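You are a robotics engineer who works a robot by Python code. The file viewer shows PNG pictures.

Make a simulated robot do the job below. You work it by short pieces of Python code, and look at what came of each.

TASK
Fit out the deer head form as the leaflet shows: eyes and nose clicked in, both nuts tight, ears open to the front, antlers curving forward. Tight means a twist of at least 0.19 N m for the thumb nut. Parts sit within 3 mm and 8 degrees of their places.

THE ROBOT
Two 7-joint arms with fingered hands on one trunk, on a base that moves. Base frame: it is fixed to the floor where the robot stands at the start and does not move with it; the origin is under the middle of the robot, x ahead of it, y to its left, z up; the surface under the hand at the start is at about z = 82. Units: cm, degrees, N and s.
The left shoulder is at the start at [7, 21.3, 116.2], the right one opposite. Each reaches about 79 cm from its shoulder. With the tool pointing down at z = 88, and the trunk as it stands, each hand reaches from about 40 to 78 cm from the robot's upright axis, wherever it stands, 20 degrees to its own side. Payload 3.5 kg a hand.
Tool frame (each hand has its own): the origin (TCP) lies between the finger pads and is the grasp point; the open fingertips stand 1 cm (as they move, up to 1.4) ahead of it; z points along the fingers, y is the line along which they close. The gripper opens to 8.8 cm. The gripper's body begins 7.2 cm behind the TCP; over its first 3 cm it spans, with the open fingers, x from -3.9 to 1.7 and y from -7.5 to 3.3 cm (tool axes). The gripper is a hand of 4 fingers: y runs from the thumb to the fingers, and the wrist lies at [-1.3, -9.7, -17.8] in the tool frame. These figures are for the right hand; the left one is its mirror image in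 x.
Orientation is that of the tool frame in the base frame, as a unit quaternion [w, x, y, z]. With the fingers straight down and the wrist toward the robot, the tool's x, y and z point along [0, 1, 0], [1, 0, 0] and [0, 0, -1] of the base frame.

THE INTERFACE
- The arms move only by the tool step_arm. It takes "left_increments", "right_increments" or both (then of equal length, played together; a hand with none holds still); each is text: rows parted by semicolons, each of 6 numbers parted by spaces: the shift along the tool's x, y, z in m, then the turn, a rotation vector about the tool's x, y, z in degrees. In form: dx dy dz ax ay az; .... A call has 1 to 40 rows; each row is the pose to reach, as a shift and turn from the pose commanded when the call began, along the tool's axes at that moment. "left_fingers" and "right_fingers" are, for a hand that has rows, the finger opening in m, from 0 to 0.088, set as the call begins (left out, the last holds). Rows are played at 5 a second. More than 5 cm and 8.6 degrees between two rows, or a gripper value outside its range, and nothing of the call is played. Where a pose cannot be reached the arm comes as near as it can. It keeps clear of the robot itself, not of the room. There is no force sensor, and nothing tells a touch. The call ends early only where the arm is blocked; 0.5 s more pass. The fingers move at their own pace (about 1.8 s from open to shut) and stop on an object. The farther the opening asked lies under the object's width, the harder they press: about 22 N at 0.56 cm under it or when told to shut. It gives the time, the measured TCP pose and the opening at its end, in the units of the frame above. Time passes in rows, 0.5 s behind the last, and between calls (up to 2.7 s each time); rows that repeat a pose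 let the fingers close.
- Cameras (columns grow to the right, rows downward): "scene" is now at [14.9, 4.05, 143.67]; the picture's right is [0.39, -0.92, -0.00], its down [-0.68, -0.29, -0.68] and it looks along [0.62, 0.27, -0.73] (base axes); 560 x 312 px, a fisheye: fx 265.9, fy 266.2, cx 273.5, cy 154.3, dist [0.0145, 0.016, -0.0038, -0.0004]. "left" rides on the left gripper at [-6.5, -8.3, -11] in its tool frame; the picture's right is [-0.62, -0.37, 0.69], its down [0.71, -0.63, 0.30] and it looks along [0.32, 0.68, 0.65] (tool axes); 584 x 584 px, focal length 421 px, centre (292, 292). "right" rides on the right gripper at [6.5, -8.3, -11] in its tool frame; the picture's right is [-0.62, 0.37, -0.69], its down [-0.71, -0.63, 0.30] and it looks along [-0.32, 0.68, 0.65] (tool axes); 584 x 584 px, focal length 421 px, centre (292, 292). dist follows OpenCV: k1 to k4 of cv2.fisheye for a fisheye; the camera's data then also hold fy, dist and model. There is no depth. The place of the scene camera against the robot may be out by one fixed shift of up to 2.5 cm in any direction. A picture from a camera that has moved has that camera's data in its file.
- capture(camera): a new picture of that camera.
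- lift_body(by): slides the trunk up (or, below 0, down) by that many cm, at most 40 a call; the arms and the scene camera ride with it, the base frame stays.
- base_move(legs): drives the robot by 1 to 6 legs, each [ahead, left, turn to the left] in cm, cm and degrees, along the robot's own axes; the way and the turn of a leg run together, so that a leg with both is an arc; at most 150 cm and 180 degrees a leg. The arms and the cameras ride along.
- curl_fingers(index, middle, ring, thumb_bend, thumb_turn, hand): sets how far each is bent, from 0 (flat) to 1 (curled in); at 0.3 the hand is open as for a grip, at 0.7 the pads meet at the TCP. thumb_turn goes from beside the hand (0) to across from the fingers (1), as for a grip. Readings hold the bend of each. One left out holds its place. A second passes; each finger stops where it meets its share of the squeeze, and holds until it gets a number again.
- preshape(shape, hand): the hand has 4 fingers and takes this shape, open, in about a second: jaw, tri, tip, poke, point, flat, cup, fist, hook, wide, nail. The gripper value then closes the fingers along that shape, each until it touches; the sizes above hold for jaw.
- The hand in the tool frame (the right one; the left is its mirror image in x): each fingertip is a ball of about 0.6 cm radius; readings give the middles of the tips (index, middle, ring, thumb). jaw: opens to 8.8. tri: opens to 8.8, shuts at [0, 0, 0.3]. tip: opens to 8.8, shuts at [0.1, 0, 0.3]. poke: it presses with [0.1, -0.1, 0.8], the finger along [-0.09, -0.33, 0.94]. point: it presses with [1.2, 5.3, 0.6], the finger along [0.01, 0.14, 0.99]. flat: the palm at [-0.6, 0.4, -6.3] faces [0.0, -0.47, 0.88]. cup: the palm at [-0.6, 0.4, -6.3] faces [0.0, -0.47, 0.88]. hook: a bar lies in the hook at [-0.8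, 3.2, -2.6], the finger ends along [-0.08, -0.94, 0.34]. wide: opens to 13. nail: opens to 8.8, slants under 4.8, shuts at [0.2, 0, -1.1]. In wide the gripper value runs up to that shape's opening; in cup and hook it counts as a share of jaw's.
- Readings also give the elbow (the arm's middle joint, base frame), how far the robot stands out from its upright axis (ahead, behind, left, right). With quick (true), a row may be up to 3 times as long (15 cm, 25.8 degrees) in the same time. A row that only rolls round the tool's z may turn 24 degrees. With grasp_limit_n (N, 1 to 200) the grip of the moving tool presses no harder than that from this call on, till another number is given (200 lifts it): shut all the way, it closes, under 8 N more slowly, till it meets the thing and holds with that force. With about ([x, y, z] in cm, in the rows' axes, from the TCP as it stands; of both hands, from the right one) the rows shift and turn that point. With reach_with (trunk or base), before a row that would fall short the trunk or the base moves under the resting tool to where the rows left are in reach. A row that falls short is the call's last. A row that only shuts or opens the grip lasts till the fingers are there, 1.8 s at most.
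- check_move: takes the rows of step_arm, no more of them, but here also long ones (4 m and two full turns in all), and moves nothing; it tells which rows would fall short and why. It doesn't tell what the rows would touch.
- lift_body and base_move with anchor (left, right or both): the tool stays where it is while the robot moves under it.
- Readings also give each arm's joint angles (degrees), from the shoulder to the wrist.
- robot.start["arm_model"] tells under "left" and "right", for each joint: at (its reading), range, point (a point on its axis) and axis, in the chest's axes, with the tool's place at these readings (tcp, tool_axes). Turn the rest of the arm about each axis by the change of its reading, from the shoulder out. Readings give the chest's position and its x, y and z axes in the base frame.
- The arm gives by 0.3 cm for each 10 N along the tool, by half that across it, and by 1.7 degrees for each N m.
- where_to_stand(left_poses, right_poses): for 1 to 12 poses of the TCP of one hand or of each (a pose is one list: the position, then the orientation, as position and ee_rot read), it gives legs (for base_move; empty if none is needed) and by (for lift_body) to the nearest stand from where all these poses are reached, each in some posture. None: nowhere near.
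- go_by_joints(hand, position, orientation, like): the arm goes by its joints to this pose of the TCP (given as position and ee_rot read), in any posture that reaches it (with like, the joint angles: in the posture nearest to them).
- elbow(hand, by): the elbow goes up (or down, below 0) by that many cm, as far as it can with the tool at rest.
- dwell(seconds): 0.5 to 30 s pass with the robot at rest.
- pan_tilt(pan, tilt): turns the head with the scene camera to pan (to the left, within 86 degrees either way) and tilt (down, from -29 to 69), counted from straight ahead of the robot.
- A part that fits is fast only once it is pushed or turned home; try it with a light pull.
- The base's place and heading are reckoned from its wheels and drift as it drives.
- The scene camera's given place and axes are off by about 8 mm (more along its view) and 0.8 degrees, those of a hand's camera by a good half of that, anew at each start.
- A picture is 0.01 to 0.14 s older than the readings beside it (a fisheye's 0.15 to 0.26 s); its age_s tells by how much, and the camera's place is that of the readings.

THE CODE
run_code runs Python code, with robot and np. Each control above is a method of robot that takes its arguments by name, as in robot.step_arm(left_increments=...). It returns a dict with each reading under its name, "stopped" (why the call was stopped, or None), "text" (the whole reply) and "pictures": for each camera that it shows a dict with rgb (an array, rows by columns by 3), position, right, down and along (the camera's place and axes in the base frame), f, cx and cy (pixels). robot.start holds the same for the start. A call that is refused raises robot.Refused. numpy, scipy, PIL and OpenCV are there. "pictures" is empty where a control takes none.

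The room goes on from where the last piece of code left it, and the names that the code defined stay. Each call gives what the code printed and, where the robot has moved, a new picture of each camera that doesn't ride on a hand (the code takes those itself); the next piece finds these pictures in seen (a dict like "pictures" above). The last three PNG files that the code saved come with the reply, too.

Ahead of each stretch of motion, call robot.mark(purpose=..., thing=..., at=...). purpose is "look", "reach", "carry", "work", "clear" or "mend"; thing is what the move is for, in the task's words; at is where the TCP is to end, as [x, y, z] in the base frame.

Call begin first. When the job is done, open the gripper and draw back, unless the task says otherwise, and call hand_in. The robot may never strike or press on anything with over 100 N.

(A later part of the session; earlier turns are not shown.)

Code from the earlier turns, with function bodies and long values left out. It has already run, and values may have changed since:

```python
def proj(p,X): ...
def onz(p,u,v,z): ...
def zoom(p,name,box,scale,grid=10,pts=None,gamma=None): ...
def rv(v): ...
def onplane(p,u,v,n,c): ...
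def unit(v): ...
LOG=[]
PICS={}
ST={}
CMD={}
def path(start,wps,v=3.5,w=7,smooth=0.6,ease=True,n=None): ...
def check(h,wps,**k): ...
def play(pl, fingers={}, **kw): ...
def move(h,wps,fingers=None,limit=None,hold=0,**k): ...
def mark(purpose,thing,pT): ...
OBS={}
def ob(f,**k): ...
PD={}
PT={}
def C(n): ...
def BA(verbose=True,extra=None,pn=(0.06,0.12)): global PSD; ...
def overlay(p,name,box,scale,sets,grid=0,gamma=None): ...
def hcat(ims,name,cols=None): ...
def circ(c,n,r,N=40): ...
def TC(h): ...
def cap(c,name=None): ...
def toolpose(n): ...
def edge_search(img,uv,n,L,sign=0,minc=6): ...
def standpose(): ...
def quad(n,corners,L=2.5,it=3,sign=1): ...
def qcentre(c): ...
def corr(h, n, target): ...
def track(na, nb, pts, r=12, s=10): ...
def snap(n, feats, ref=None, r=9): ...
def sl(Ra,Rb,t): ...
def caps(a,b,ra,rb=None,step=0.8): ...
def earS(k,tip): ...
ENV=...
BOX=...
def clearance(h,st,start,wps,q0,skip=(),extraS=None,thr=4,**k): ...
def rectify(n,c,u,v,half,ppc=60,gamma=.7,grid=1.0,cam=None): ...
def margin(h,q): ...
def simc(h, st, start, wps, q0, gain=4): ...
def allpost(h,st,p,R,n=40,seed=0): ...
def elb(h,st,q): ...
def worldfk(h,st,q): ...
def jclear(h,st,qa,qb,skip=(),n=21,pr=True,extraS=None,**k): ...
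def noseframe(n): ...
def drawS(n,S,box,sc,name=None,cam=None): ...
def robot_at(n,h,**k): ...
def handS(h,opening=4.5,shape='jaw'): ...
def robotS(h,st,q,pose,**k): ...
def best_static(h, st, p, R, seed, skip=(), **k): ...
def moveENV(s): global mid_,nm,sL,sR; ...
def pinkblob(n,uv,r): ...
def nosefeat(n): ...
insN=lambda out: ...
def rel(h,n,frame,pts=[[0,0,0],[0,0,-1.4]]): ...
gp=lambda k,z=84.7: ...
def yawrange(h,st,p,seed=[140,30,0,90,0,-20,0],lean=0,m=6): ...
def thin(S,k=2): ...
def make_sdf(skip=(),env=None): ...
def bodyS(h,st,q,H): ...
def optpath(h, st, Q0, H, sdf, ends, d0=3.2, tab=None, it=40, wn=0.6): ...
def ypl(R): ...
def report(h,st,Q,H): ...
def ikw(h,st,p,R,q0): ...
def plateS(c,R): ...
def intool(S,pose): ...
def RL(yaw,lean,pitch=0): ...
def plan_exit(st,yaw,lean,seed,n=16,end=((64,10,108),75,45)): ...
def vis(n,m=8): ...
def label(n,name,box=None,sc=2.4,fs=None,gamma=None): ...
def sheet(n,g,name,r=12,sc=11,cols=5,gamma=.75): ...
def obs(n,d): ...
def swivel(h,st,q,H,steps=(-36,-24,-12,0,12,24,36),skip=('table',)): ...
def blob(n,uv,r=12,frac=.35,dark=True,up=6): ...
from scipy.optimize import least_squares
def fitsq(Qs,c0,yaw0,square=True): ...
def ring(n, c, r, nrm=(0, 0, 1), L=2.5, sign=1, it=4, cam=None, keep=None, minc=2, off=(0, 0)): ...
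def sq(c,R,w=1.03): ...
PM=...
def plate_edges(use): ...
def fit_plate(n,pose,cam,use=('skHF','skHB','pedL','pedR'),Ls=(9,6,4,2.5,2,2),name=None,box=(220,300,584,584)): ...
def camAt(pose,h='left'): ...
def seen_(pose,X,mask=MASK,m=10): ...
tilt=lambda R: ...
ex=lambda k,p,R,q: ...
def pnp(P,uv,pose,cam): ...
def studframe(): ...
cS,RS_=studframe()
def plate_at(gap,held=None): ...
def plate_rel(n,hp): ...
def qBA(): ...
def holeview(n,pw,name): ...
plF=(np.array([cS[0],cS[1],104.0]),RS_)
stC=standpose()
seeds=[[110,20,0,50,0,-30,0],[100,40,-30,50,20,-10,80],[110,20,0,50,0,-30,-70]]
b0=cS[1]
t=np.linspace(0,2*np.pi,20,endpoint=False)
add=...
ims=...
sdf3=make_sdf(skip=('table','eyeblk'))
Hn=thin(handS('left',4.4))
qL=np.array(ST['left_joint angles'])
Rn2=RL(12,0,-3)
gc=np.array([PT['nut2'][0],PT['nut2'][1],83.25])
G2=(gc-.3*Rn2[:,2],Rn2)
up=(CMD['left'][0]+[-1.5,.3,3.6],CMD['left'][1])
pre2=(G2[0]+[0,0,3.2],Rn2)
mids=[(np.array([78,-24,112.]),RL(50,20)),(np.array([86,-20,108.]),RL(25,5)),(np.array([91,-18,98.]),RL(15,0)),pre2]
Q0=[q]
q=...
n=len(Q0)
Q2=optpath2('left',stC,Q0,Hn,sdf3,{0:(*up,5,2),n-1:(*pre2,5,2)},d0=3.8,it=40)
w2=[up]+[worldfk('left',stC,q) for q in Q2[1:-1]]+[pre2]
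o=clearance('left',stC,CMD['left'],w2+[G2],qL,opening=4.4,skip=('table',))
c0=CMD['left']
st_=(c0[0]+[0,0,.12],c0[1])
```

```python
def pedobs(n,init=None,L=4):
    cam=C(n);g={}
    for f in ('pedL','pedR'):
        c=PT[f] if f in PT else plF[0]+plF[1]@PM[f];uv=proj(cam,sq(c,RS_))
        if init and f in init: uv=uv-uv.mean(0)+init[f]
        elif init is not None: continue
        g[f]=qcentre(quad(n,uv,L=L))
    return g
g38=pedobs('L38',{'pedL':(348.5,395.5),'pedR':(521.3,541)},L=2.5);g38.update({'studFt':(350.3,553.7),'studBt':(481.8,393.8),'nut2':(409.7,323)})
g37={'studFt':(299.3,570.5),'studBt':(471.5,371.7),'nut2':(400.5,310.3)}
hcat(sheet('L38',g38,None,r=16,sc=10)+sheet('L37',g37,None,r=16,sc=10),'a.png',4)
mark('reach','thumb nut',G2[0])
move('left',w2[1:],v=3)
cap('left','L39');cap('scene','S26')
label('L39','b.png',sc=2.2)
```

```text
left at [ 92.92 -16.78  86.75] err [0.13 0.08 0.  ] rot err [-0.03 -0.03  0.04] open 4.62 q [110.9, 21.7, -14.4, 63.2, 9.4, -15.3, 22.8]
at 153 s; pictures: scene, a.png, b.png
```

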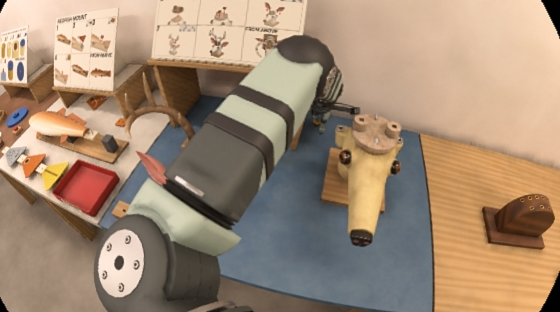

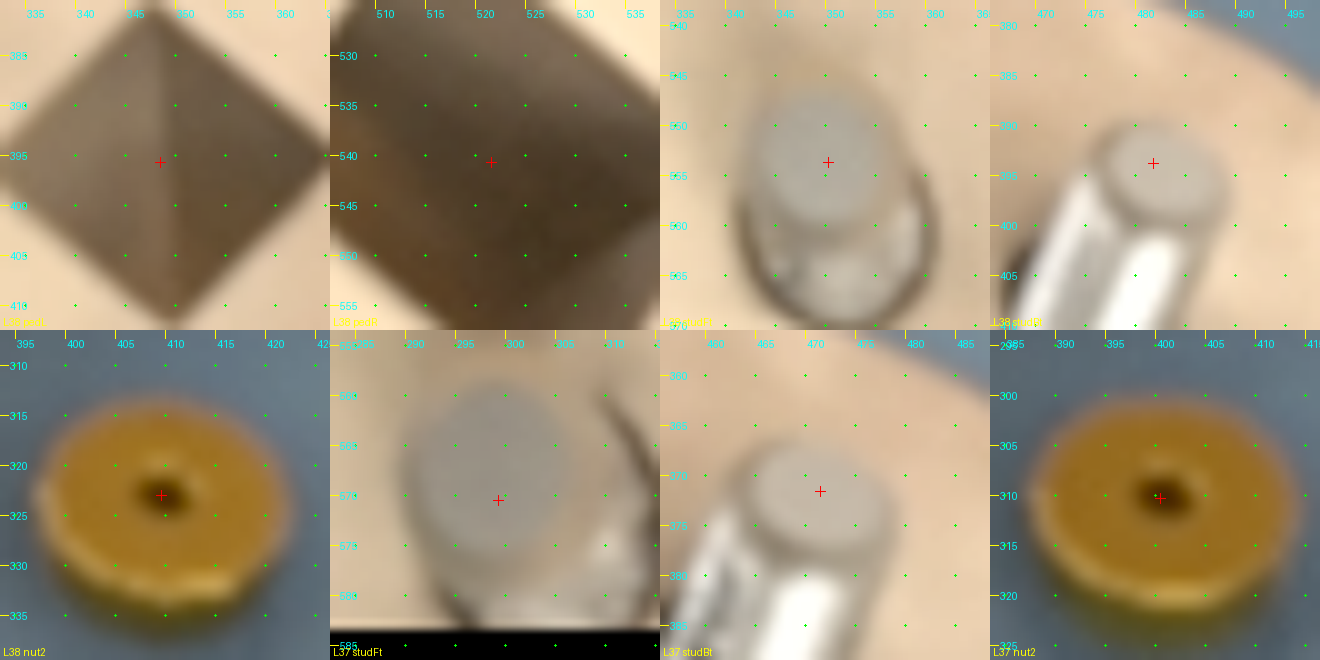

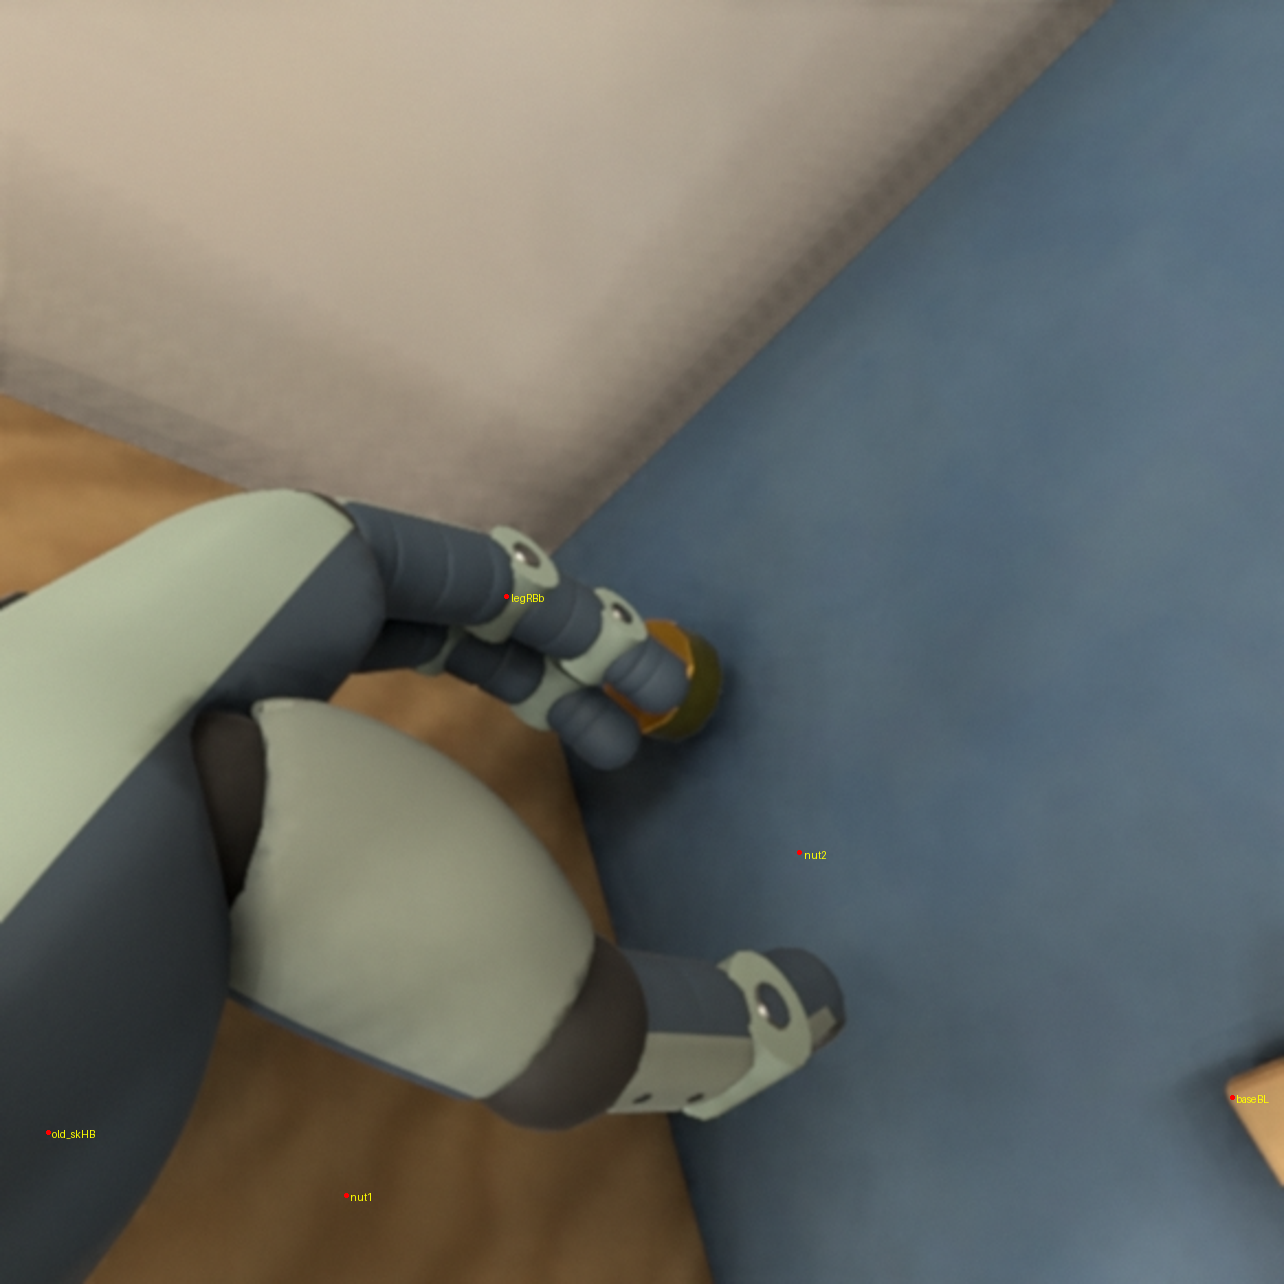

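```python
print(LOG[-1]['text'][:900]);print(standpose(),onz(C('L39'),296,308,83.7),PT['nut2'])
print(track('S25','S26',[(361,236),(345,157),(396,167),(300,46),(325,196),(512,222)],r=5,s=3).round(2))
hcat([zoom(PICS['S25'],None,(250,70,430,200),4,0,gamma=.8),zoom(PICS['S26'],None,(250,70,430,200),4,0,gamma=.8),zoom(PICS['L39'],None,(250,260,350,350),6,10,gamma=.7)],'a.png',2)
ps=path(up,w2[1:],v=3);print([p.round(1).tolist() for p,R in ps[-5:]])
```

```text
time: 153.1
left_position: [92.61, 18.44, 86.75]
left_ee_rot: [-0.012, 0.473, 0.881, -0.023]
left_opening: 4.62
left_shape: tri
left_bend: [0.49, 0.49, 0.95, 0.5, 1.0]
left_fingertips: [[-0.66, 2.96, 0.3], [0.7, 2.91, 0.23], [2.12, -0.51, -4.77], [0.08, -3.07, 0.24]]
left_joint angles: [110.9, 21.7, -14.4, 63.2, 9.4, -15.3, 22.8]
left_elbow: [61.62, 8.65, 122.92]
right_position: [58.98, -53.99, 102.67]
right_ee_rot: [-0.05, 0.608, 0.553, 0.568]
right_opening: 3.96
right_shape: nail
right_bend: [0.6, 0.93, 0.95, 0.4, 1.0]
right_fingertips: [[0.13, 2.56, -1.16], [-0.71, -0.3, -3.9], [-2.11, -0.56, -4.66], [0.02, -2.61, -1.16]]
right_joint angles: [116.6, 86.6, 28.0, 111.6, -34.7, -15.9, -52.0]
right_elbow: [15.02, -64.18, 115.1]
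left joints allow a turn about the tool's z of: [60.0, -50.0]
trunk travel left (down, up): [-72.4, 11.6]
robot x, y, heading: [20.0, -12.39, -17.8]
stands out: [6
(np.float64(14.30170529266251), np.float64(-19.272628926065828), np.float64(-39.173949065799775), np.float64(116.06)) [ 97.91 -15.14  83.7 ] [ 92.77 -16.87  83.72]
[[ 1.79  0.93  0.89]
 [ 0.15  0.2   0.91]
 [ 0.1   0.34  0.91]
 [-3.   -3.    0.04]
 [ 0.01  0.18  0.98]
 [ 0.3   0.14  0.97]]
[[89.8, -19.9, 94.2], [90.9, -19.1, 91.7], [91.8, -18.2, 89.2], [92.5, -17.3, 87.4], [92.8, -16.9, 86.7]]
at 153 s; pictures: a.png
```

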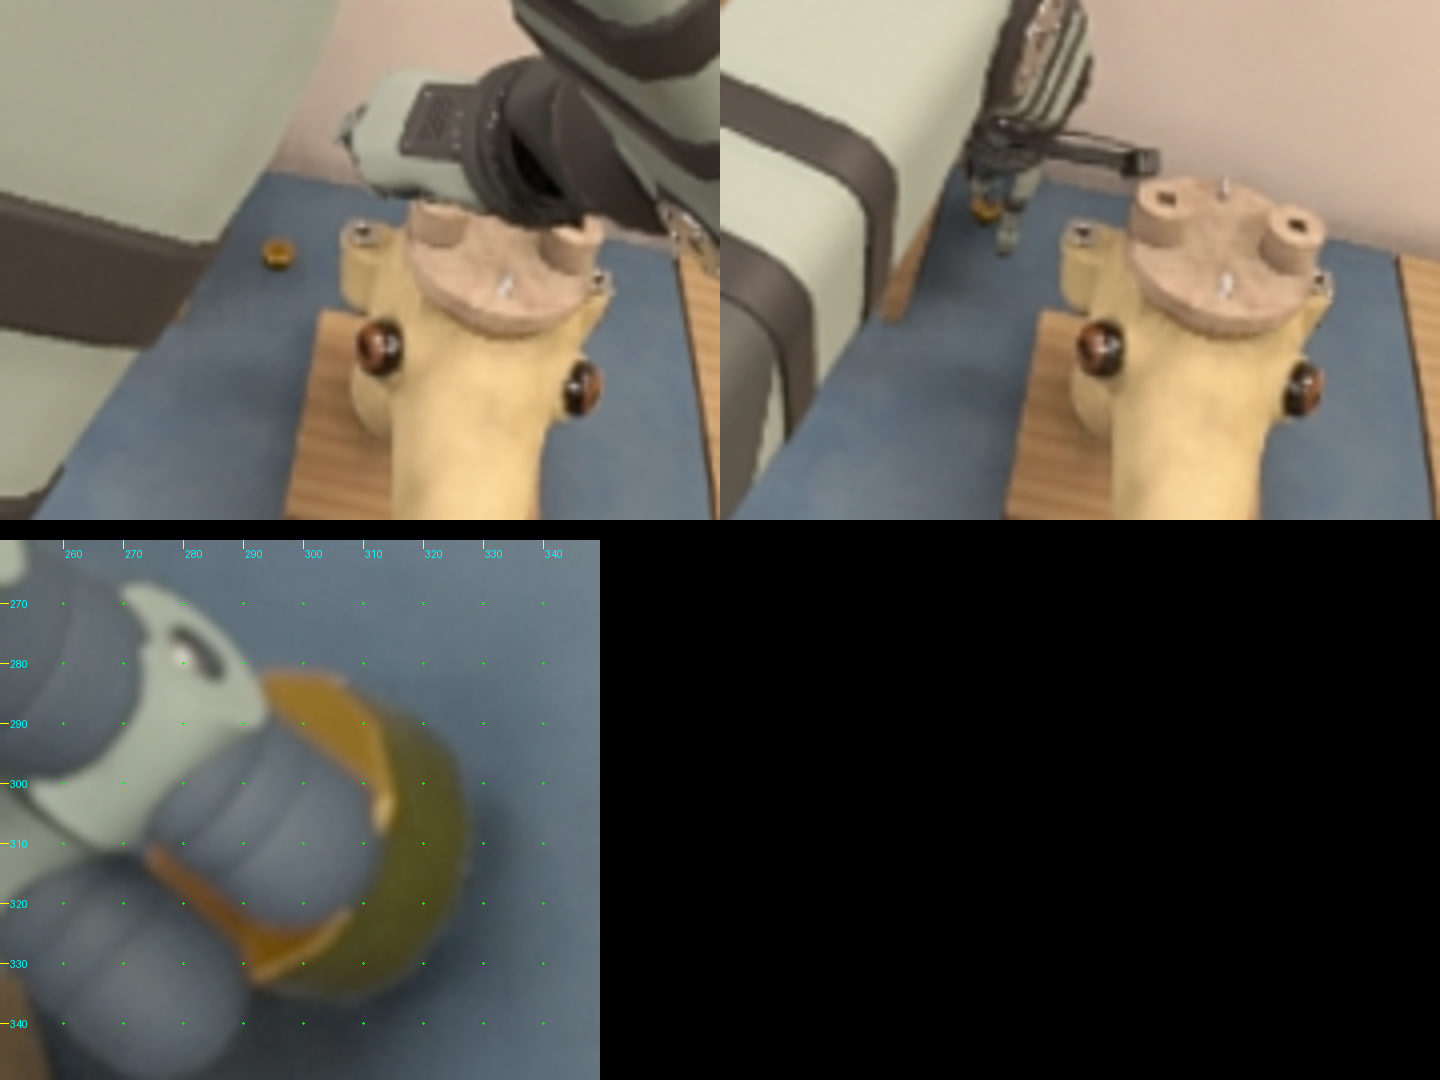

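```python
g38.update({'studFt':(349.8,553.2),'studBt':(482,394),'nut2':(409.7,322.6)});g37={'studFt':(298.8,567.3),'studBt':(471.2,371.8),'nut2':(400.7,309.9)}
obs('L38',g38);obs('L37',g37);ob('baseBL',L39=(557.5,494))
OBS['old_nut2']=OBS.pop('nut2');PT['old_nut2']=PT.pop('nut2')
snap('L38',['antRg2','shelfRb','shelfRt','legRBb','leafBR','legLBb'],'L34');snap('L37',['antRg2','shelfRb','shelfRt','legRBb','leafBR','legLBb'],'L36')
qBA()
for f in ('studFt','studBt','old_nut2'): print(f,PT[f],[(k,(proj(C(k),PT[f])-OBS[f][k]).round(1).tolist()) for k in OBS[f] if k in('L33','L37','L38')])
cam=C('L39');zt=PT['old_nut2'][2]
cor=np.array([onz(cam,u,v,zt) for u,v in [(305,282),(312.5,289.5),(315,303),(312,316),(302.5,327.5),(291.5,333),(275,312),(294,281.7)]]);print(cor.round(2))
s=least_squares(lambda x:np.linalg.norm(cor[:,:2]-x[:2],axis=1)-x[2],[97.9,-15,1.25]);print(s.x,s.fun.round(2))
n2=np.array([s.x[0],s.x[1],zt])
hcat([rectify('L39',n2,[0,-1,0],[1,0,0],2.2,150,grid=.5),rectify('L38',PT['old_nut2'],[0,-1,0],[1,0,0],2.2,150,grid=.5)],'a.png')
stC=standpose()
for lean in (-6,-12,-18,-24):
    row=[]
    for yaw in (-10,0,10,20,30,40):
        R=RL(yaw,lean);p=np.array([n2[0],n2[1],83.25])-.3*R[:,2]
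        b=best_static('left',stC,p,R,seeds[0],skip=('table',),opening=4.4)
        row.append('%d:%s'%(yaw,'-' if b is None else '%.1f%s/%d(J3 %d)'%(b[1][0],b[1][1][0][0]+b[1][1][1][:4],b[1][2],b[1][3][2])))
    print('lean',lean,' '.join(row))
print(BOX['wall'])
```

```text
no match antRg2 [ 38.   -35.46   0.63]
no match antRg2 [-16.   -31.     0.78]
rms 0.5310848441160254 prior rms 0.46532138495238173 it 3
studFt [ 70.48 -29.83 105.31] [('L33', [0.1, 0.3]), ('L38', [-0.2, -0.2]), ('L37', [0.1, -0.2])]
studBt [ 78.47 -29.72 105.34] [('L33', [-0.2, 0.5]), ('L38', [0.6, 0.3]), ('L37', [-0.2, -0.0])]
old_nut2 [ 92.74 -16.88  83.77] [('L33', [-0.4, 0.3]), ('L38', [0.3, 0.2]), ('L37', [0.0, 0.2])]
[[ 98.66 -16.21  83.77]
 [ 98.02 -16.44  83.77]
 [ 97.32 -16.3   83.77]
 [ 96.85 -15.9   83.77]
 [ 96.67 -15.2   83.77]
 [ 96.8  -14.51  83.77]
 [ 98.42 -13.96  83.77]
 [ 99.13 -15.63  83.77]]
[ 97.93 -15.16   1.29] [-0.01 -0.    0.    0.02 -0.03  0.01  0.    0.  ]
lean -6 -10:-0.3fshel/33(J3 16) 0:0.9hwall/33(J3 -6) 10:0.8hwall/25(J3 -6) 20:0.2hlegR/9(J3 -25) 30:- 40:-
lean -12 -10:0.7hwall/35(J3 -10) 0:0.9hwall/28(J3 -9) 10:0.7hwall/15(J3 -26) 20:- 30:- 40:-
lean -18 -10:0.8hwall/34(J3 -13) 0:0.9hwall/21(J3 -13) 10:- 20:- 30:- 40:-
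lean -24 -10:0.8hwall/31(J3 -16) 0:- 10:- 20:- 30:- 40:-
(array([ 103.8 , -197.28,   -0.15]), array([119.5 , 202.72, 299.85]))
at 153 s; pictures: a.png
```

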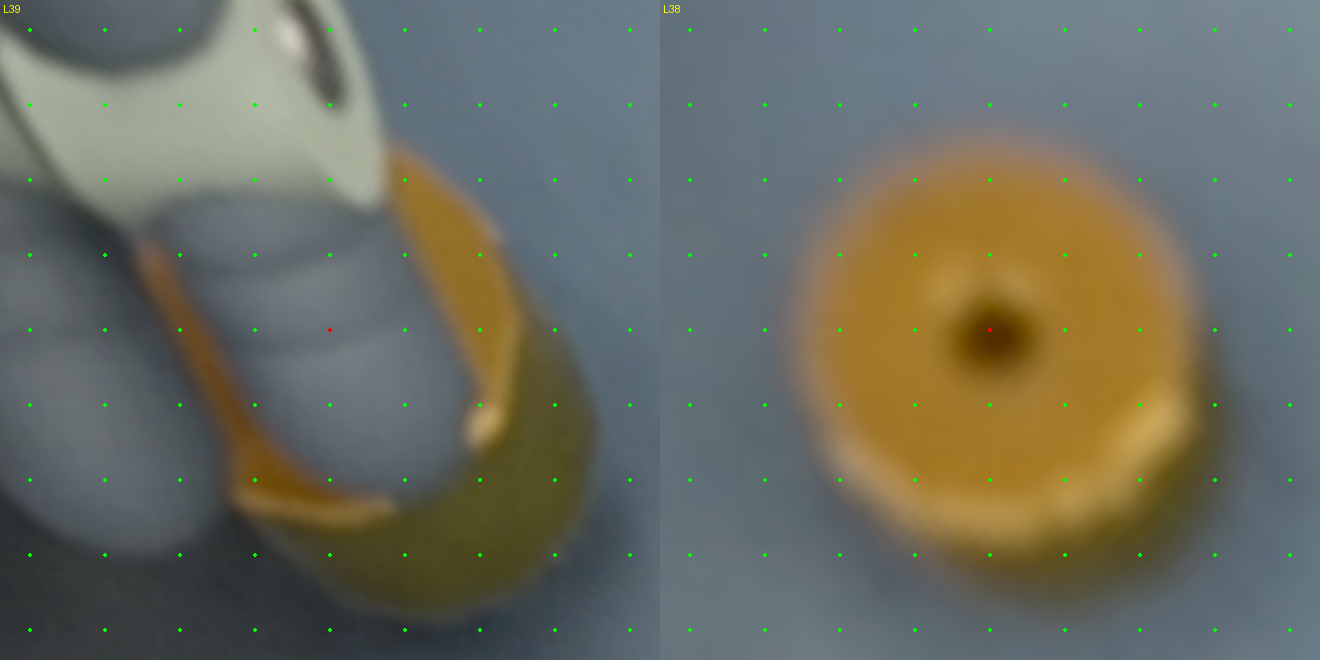

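```python
a=PICS['L39']['rgb'].astype(float)
def line_pts(n,p,q,z,L=6,N=12):
    p,q=np.array(p,float),np.array(q,float);uv=p+np.linspace(0,1,N)[:,None]*(q-p);d=unit(q-p);e,ok=edge_search(PICS[n]['rgb'].astype(float),uv,np.tile([d[1],-d[0]],(N,1)),L,0,2)
    return np.array([onz(C(n),*x,z) for x in e[ok]])
print('wall',line_pts('L39',(262,241),(495,9),82.05)[::2].round(2));print('leg',line_pts('L39',(259,355),(277,420),82.05)[::4].round(2),line_pts('L39',(306,520),(322,578),82.05)[::4].round(2))
print('wall L38',line_pts('L38',(435,250),(578,322),82.05)[::3].round(2))
drawS('L39',robot_at('L39','left')[:120],(0,200,420,584),3,'a.png')
```

```text
wall [[104.89 -13.38  82.05]
 [104.93 -17.2   82.05]
 [104.97 -20.56  82.05]
 [105.02 -23.54  82.05]
 [105.03 -26.2   82.05]
 [105.07 -28.59  82.05]]
leg [[ 98.17 -10.7   82.05]
 [ 96.67 -10.74  82.05]
 [ 95.28 -10.75  82.05]] [[ 89.59 -10.82  82.05]
 [ 88.75 -10.83  82.05]
 [ 87.95 -10.84  82.05]]
wall L38 [[104.99 -11.41  82.05]
 [105.06 -16.91  82.05]
 [105.15 -21.82  82.05]
 [105.2  -26.25  82.05]]
at 153 s; pictures: a.png
```

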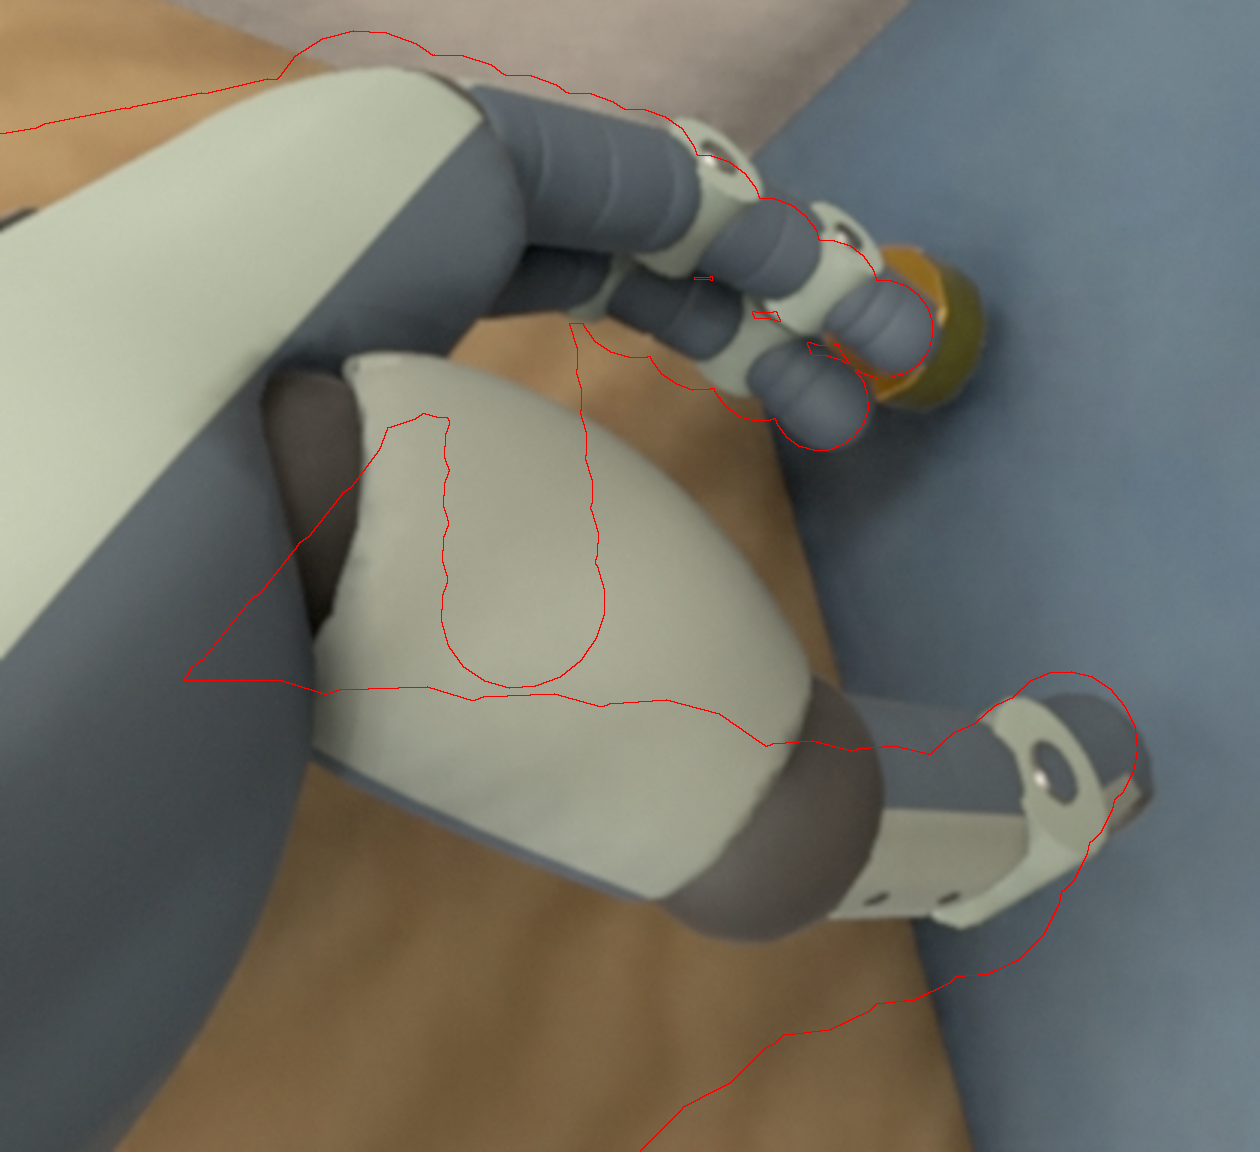

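```python
BOX['wall'][0][0]=104.8;BOX['legR'][0][1]=-10.85;sdf3=make_sdf(skip=('table','eyeblk'))
qL=np.array(ST['left_joint angles'])
for yaw,lean,pit in ((0,-12,0),(3,-10,0),(-5,-14,0),(0,-15,0),(5,-12,2)):
    R=RL(yaw,lean,pit);gc=np.array([n2[0],n2[1],83.3]);G2=(gc-.3*R[:,2],R);pre2=(G2[0]+[-.2,-.4,2.5],R)
    w=[(np.array([95.5,-16.4,86.5]),sl(CMD['left'][1],R,.65)),pre2,G2]
    print(yaw,lean,pit);o=clearance('left',stC,CMD['left'],w,qL,opening=4.2,skip=('table',));print(o[-1][0].round())
```

```text
0 -12 0
clearance {('hand', 'form'): (3.8, 0), ('hand', 'legR'): (2.0, 4), ('wrist', 'shelf'): (2.8, 0), ('wrist', 'legR'): (3.4, 4), ('fore', 'shelf'): (3.0, 4), ('hand', 'wall'): (1.9, 4), ('fore', 'legR'): (3.6, 4), ('wrist', 'form'): (3.6, 4), ('fore', 'form'): (3.5, 4)} of 5 ik err 0.01
[ 90.  23. -18.  32.   5. -26.  14.]
3 -10 0
clearance {('hand', 'form'): (3.9, 0), ('hand', 'legR'): (1.7, 4), ('wrist', 'shelf'): (2.8, 0), ('wrist', 'legR'): (3.3, 4), ('fore', 'shelf'): (2.9, 4), ('hand', 'wall'): (1.9, 4), ('fore', 'legR'): (3.5, 4), ('wrist', 'form'): (3.7, 4), ('fore', 'form'): (3.6, 4)} of 5 ik err 0.01
[ 90.  23. -17.  31.   6. -27.  17.]
-5 -14 0
clearance {('hand', 'form'): (3.7, 0), ('hand', 'legR'): (2.2, 0), ('wrist', 'shelf'): (2.8, 0), ('wrist', 'legR'): (3.1, 5), ('fore', 'shelf'): (2.7, 4), ('hand', 'wall'): (1.8, 5), ('fore', 'legR'): (3.3, 5), ('wrist', 'form'): (3.9, 5), ('fore', 'form'): (3.8, 5)} of 6 ik err 0.01
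[ 91.  22. -19.  34.   3. -23.  10.]
0 -15 0
clearance {('hand', 'form'): (3.7, 0), ('hand', 'legR'): (2.2, 0), ('wrist', 'shelf'): (2.9, 0), ('wrist', 'legR'): (3.5, 0), ('hand', 'wall'): (1.9, 5), ('fore', 'plate'): (3.4, 5), ('wrist', 'form'): (2.8, 5), ('fore', 'form'): (2.7, 5), ('fore', 'shelf'): (4.0, 5)} of 6 ik err 0.01
[ 88.  21. -19.  29.   6. -28.  14.]
5 -12 2
clearance {('hand', 'form'): (3.9, 0), ('hand', 'legR'): (1.7, 4), ('wrist', 'shelf'): (3.0, 0), ('wrist', 'legR'): (3.6, 0), ('hand', 'wall'): (1.9, 4), ('fore', 'plate'): (3.1, 4), ('wrist', 'form'): (2.4, 4), ('fore', 'form'): (2.3, 4)} of 5 ik err 0.01
[ 89.  21. -18.  32.   9. -26.  18.]
at 153 s; pictures: none, as the robot has not moved
```

```python
R2n=RL(-3,-11);gc=np.array([n2[0],n2[1],83.3]);G2=(gc-.3*R2n[:,2],R2n);pre2=(G2[0]+[-.15,-.35,2.4],R2n)
w=[(np.array([95.5,-16.4,86.5]),sl(CMD['left'][1],R2n,.65)),pre2]
r=check('left',w+[G2]);assert 'every row' in r['text']
mark('reach','thumb nut',G2[0])
move('left',w,v=2,fingers=4.2)
cap('left','L40');cap('scene','S27')
zoom(PICS['L40'],'a.png',(240,280,440,480),6,10,pts=[proj(C('L40'),n2)],gamma=.7)
print(ST['left_fingertips'])
```

```text
5 rows: every row is in reach
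left fingertips at the last pose, as now bent (base frame): [[99.7, 22.1, 83.3], [99.3, 23.4, 83.6], [95.8, 22.7, 88.7], [93.9, 20.8, 83.5]]
left at [ 98.07 -15.59  86.22] err [ 0.3  -0.02  0.23] rot err [0.05 0.15 0.24] open 4.23 q [97.6, 22.7, -18.9, 40.2, 2.6, -22.9, 11.0]
[[-0.71, 2.69, 0.28], [0.74, 2.75, 0.3], [2.12, -0.51, -4.77], [-0.06, -2.79, 0.22]]
at 155 s; pictures: scene, a.png
```

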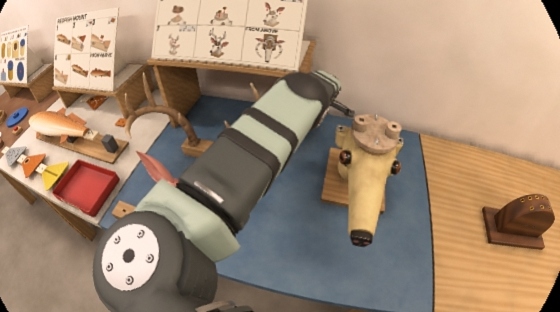

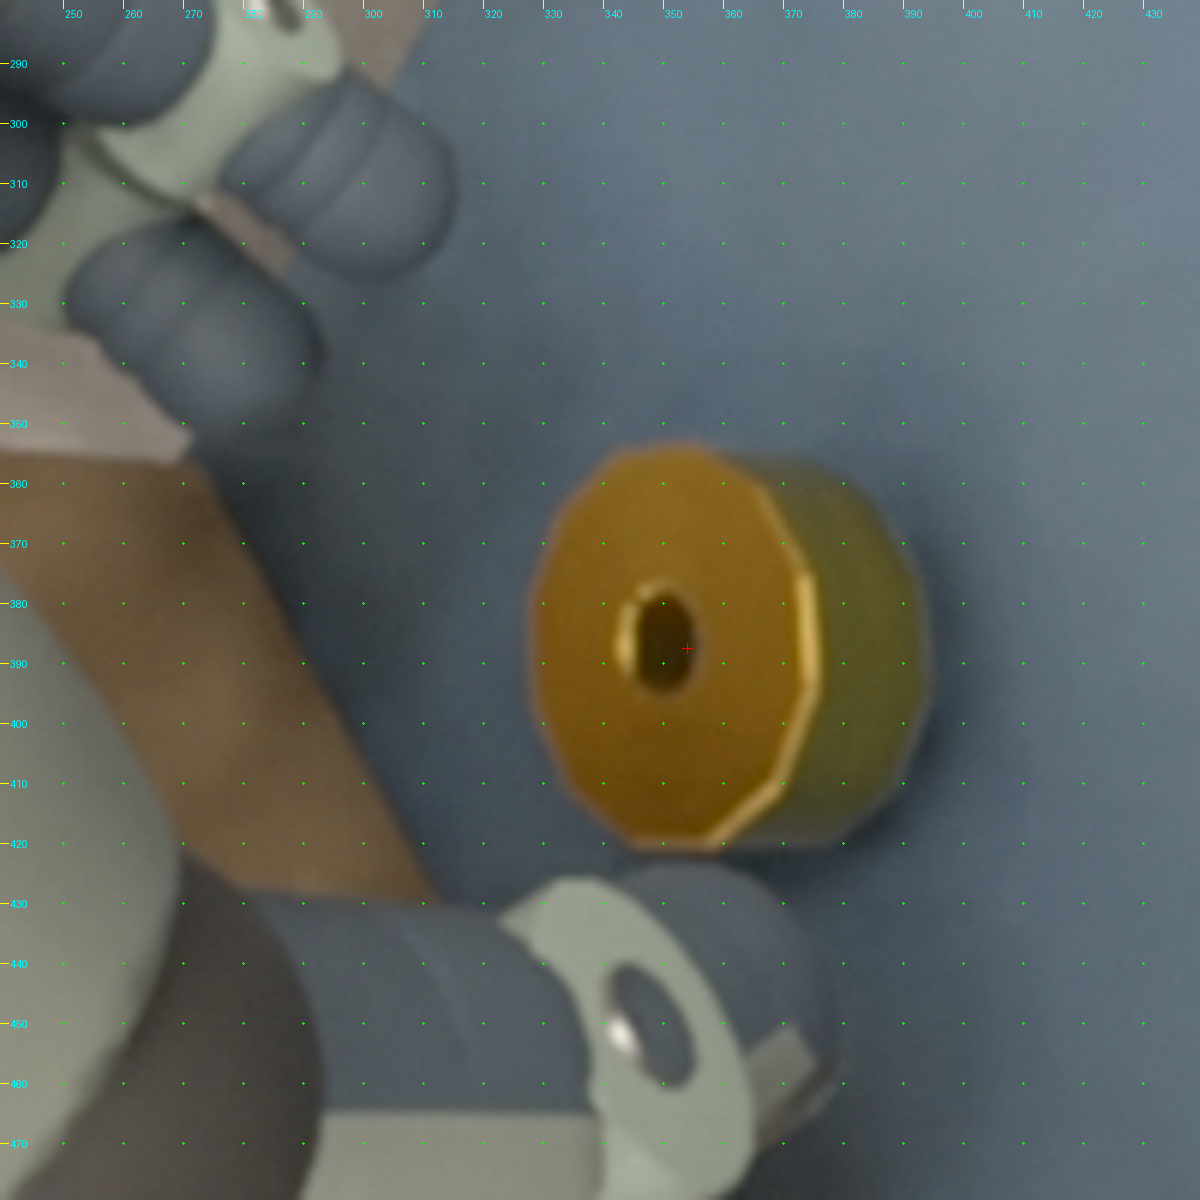

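```python
RN=1.29
def nutpoly(p,R,r=RN,z=0): t=np.radians(np.arange(12)*30);return p+np.c_[r*np.cos(t),r*np.sin(t),np.full(12,z)]@R.T
cam=C('L40')
cs=np.array([(341.7,355),(354.5,352.5),(367,360),(375,375),(376.3,394.5),(370.3,412.5),(358.3,422),(344.5,421),(334,410.5),(327.7,396),(327.5,380),(332.3,365)])
def fitc(cs,cam,c0,z):
    best=None
    for sg in (1,-1):
      for a0 in range(0,360,30):
        f=lambda x:(proj(cam,nutpoly(np.array([x[0],x[1],z]),rv([0,0,x[2]]),x[3]))[::sg]-cs).ravel()
        s=least_squares(f,[c0[0],c0[1],a0,1.29])
        if s.x[3]>0 and (best is None or s.cost<best.cost): best=s
    return best
s=fitc(cs,cam,n2,83.77);print(s.x,s.cost)
uvc=proj(cam,np.array([s.x[0],s.x[1],83.77]));print(uvc)
print('body bottom',[onplane(cam,u,v,unit(np.r_[cam['position'][:2]-s.x[:2],0]),unit(np.r_[cam['position'][:2]-s.x[:2],0])@np.r_[s.x[:2],0]+1.27) for u,v in [(394.8,391),(376,389)]])
ob('nut2',L39=proj(C('L39'),n2),L40=uvc);ob('legRBb',L40=(270.5,356))
PT['nut2']=n2.copy();qBA();print(PT['nut2'],PSD['nut2'],PT['legRBb'],toolpose('L40')[0],CMD['left'][0],PD['L40'],PD['L39'])
print(onz(C('L40'),*uvc,83.77))
```

```text
[ 98.1  -15.02 363.86   1.33] 3.740732032196286
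[349.99 386.66]
body bottom [array([ 97.13, -15.84,  82.67]), array([ 97.17, -15.88,  83.71])]
rms 0.5331113012220631 prior rms 0.4661020298984437 it 4
[ 98.35 -14.8   83.34] [0.82 0.76 1.12] [104.94 -10.41  81.96] [ 98.03 -15.67  86.11] [ 97.77 -15.56  85.99] [-0.02 -0.03 -0.03 -0.04  0.03  0.  ] [-0.03 -0.    0.04  0.03 -0.01  0.02]
[ 98.05 -15.09  83.77]
at 155 s; pictures: none, as the robot has not moved
```

```python
n2=onz(C('L40'),*uvc,83.77);OBS.pop('nut2');PT.pop('nut2')
gc=np.array([n2[0],n2[1],83.3]);G2=(gc-.28*R2n[:,2],R2n);Gc=(corr('left','L40',G2)[0],R2n);Gc=(Gc[0]+[.08,-.03,.02],R2n);print(G2[0],Gc[0])
move('left',[Gc],n=3)
cap('left','L41');t,R=toolpose('L41');print('tool',t,'aim',G2[0])
zoom(PICS['L41'],'a.png',(240,280,440,480),6,10,pts=[proj(C('L41'),n2)],gamma=.7)
```

```text
[ 98.05 -15.15  83.57] [ 97.88 -15.07  83.48]
left at [ 98.13 -15.05  83.65] err [0.26 0.01 0.17] rot err [-0.1   0.18  0.24] open 4.23 q [92.4, 23.8, -17.5, 35.1, 2.3, -23.1, 11.9]
tool [ 98.16 -15.08  83.68] aim [ 98.05 -15.15  83.57]
at 156 s; pictures: scene, a.png
```

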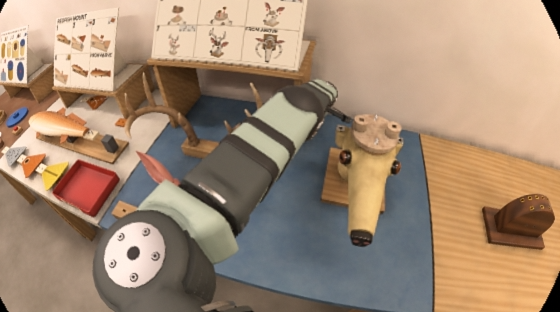

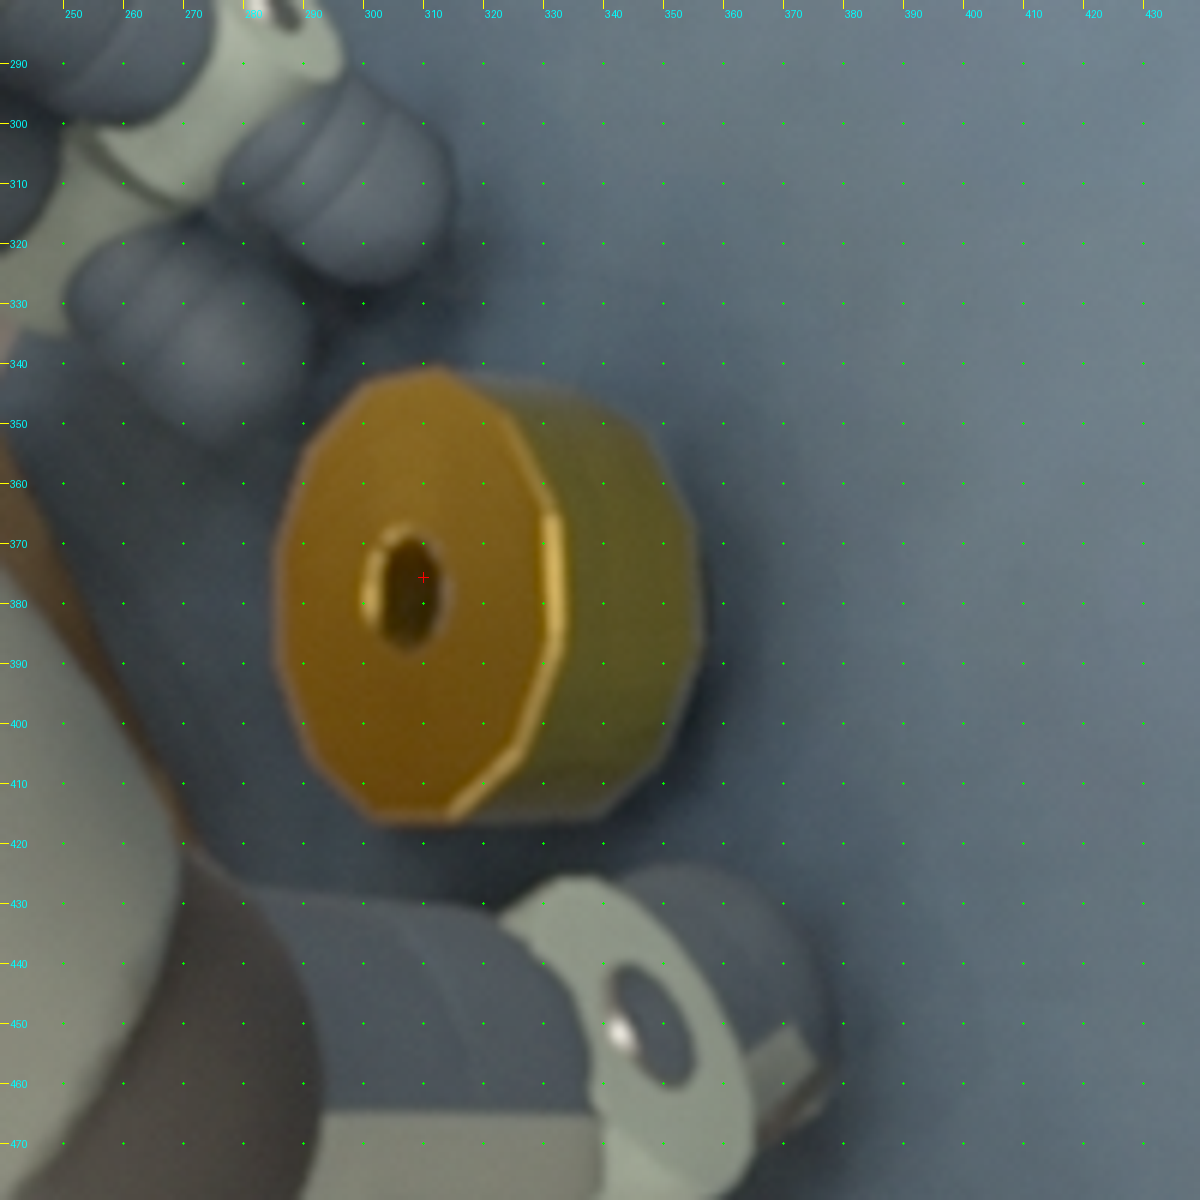

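```python
for n in ('L37','L38','L33','L10','L13'):
    c=C(n);d=c['position']-PT['old_nut2'];ctr=proj(c,PT['old_nut2']);dn=unit(proj(c,PT['old_nut2']-[0,0,.5])-ctr)
    print(n,ring(n,PT['old_nut2'],1.3,L=2.5,sign=0,keep=lambda uv,nn:(nn@dn)<.15)[1:])
RN=1.32;HB=1.1
def nut_edges(p,R,cam):
    P=[];T=[];K=[];top=nutpoly(np.zeros(3),np.eye(3),RN);cp=R.T@(cam['position']-p)
    for i in range(12):
        a_,b_=top[i],top[(i+1)%12];nr=unit(a_+b_);facing=nr@(cp-(a_+b_)/2)>0
        for s in (.25,.5,.75):
            P.append(a_+(b_-a_)*s+([0,0,-.03] if facing else 0));T.append(unit(b_-a_));K.append(1 if facing else 0)
            if facing: P.append(a_+(b_-a_)*s-[0,0,HB]);T.append(unit(b_-a_));K.append(2)
    return np.array(P),np.array(T),np.array(K)
def fit_nut(n,pose,cam,Ls=(4,3,2,2),mask=None,rotsd=5,name=None,hole=None,pr=True):
    a=PICS[n]['rgb'].astype(float);p,R=pose;R0=R
    ye=(a[...,0]+a[...,1])/2-a[...,2];ye=ye/(a.mean(2)+25)*120   # yellowness
    for L in Ls:
        P,T,K=nut_edges(p,R,cam);uv=proj(cam,P@R.T+p);t=proj(cam,(P+.01*T)@R.T+p)-uv;nn=np.c_[t[:,1],-t[:,0]];nn/=np.linalg.norm(nn,axis=1)[:,None]
        nn*=np.sign(((uv-proj(cam,p+R@[0,0,-.2]))*nn).sum(1))[:,None]
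        e,ok=edge_search(a,uv,nn,L,0,3);e1,ok1=edge_search(a.mean(2),uv,nn,L,-1,2);e[K==1]=e1[K==1];ok[K==1]=ok1[K==1]
        if mask is not None: ok&=~mask(e)
        def res(x):
            Rx=rv(x[3:6])@R;r=((proj(cam,P@Rx.T+p+x[:3])-e)*nn).sum(1)+x[6]*(K==1)+x[7]*(K==2)
            return np.r_[r[ok]/.35,x[:3]/1,np.degrees(np.cross(Rx[:,2],R0[:,2]))/rotsd,x[6:]/[.3,1.]]
        s=least_squares(res,np.zeros(8),loss='cauchy',f_scale=2);p,R=p+s.x[:3],rv(s.x[3:6])@R
    sd=np.sqrt(np.diag(np.linalg.pinv(s.jac.T@s.jac)))
    if pr: print(n,'edges',ok.sum(),'rms',round(float(np.sqrt(np.median(s.fun[:ok.sum()]**2))*.35),2),s.x[6:].round(2),'sd',sd[:6].round(2))
    c=proj(cam,p);fit_nut.im=overlay(PICS[n],name,(c[0]-55,c[1]-55,c[0]+65,c[1]+55),6,[proj(cam,P@R.T+p),e[ok],proj(cam,circ(p,R[:,2],.33,16))],gamma=.7)
    return p,R
w40=fit_nut('L40',(n2,rv([0,0,3.86])),C('L40'),rotsd=.3);i0=fit_nut.im
w41=fit_nut('L41',(onz(C('L41'),307.7,378,83.77),w40[1]),C('L41'),rotsd=.3);hcat([i0,fit_nut.im],'a.png')
print(w40[0],w41[0]);t,R=toolpose('L41');print('nut top minus tool',w41[0]-t,'want',n2-G2[0])
```

```text
L37 (array([ 92.7 , -16.91,  83.77]), np.float64(1.2931680770498757))
L38 (array([ 92.65, -16.91,  83.77]), np.float64(1.3000123088634))
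L33 (array([ 92.67, -16.92,  83.77]), np.float64(1.293185579889915))
L10 (array([ 92.94, -17.  ,  83.77]), np.float64(1.203857619652941))
L13 (array([ 92.84, -16.96,  83.77]), np.float64(1.2920792598694104))
L40 edges 50 rms 0.18 [-0.2  -0.14] sd [0.03 0.03 0.04 0.26 0.24 1.  ]
L41 edges 51 rms 0.2 [-0.09 -0.13] sd [0.03 0.03 0.03 0.25 0.33 1.02]
[ 98.14 -14.99  83.62] [ 98.11 -14.9   83.75]
nut top minus tool [-0.05  0.19  0.07] want [0.   0.05 0.2 ]
at 156 s; pictures: a.png
```

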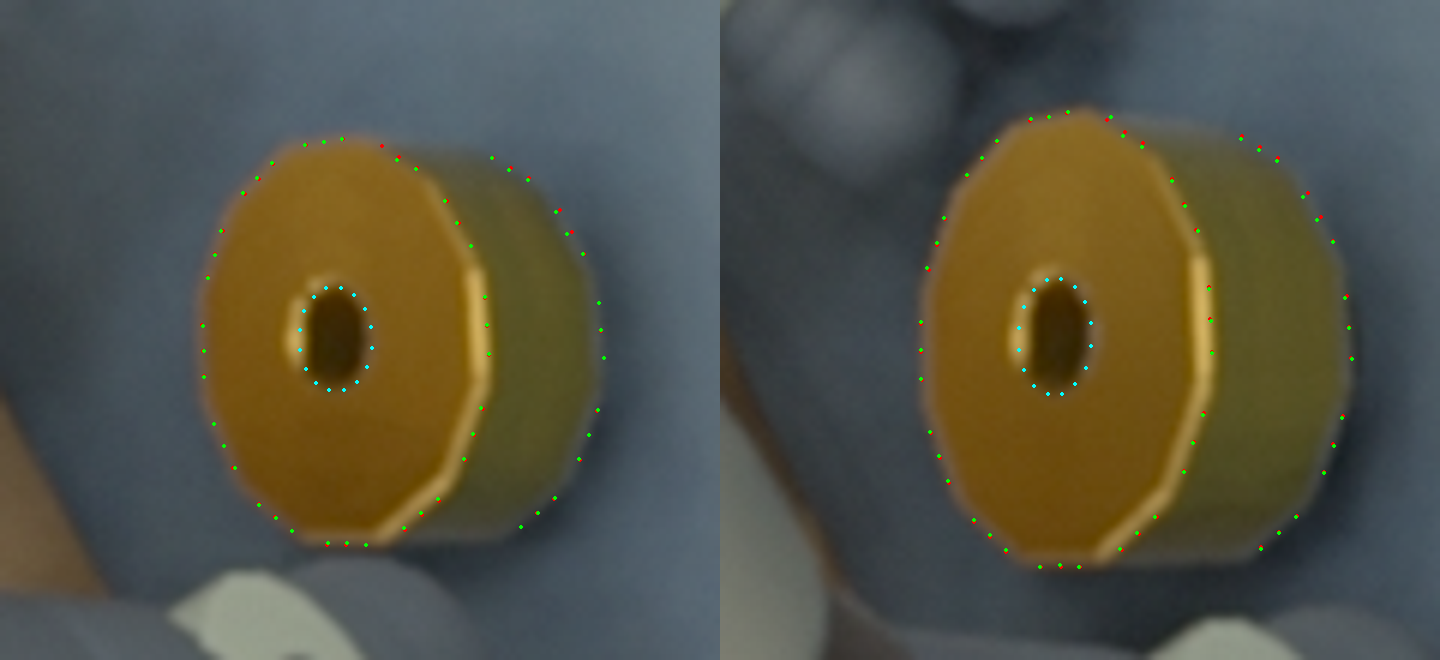

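```python
c0=(CMD['left'][0]+[-.03,.12,-.15],R2n)
play({'left':[c0]});play({'left':[c0]},{'left':0},grasp_limit_n=12)
print(ST['left_fingertips'])
cap('left','L42')
mark('carry','thumb nut',[78.5,-29.7,107])
lf=(c0[0]+[-.5,-.4,2.2],R2n);move('left',[lf],n=3)
cap('left','L43');print(ST['left_fingertips'])
hn=(R.T@(w41[0]-t-[-.03,.12,-.15]),R.T@w41[1])
hcat([zoom(PICS[k],None,(240,300,390,450),4.6,10,pts=[proj(TC('left'),hn[0])],gamma=.7) for k in('L42','L43')],'a.png')
```

```text
left at [ 97.88 -14.95  83.48] err [ 0.03 -0.01  0.15] rot err [-0.04  0.08  0.32] open 4.23 q [92.8, 23.8, -17.6, 36.4, 2.2, -22.2, 11.8]
left at [ 97.87 -14.97  83.48] err [ 0.03 -0.03  0.15] rot err [-0.14  0.03  0.23] open 2.05 q [92.8, 23.8, -17.6, 36.4, 2.2, -22.2, 11.8]
[[-0.72, 1.52, 0.28], [0.73, 1.37, 0.3], [2.05, -0.61, -4.86], [0.04, -1.74, 0.18]]
left at [ 97.45 -15.26  85.81] err [0.1  0.09 0.28] rot err [-0.14  0.03  0.23] open 1.87 q [99.1, 22.5, -19.1, 43.9, 2.9, -20.5, 10.6]
[[-0.8, 1.52, 0.25], [0.8, 1.34, 0.32], [2.16, -0.49, -5.41], [0.04, -1.74, 0.18]]
at 159 s; pictures: scene, a.png
```

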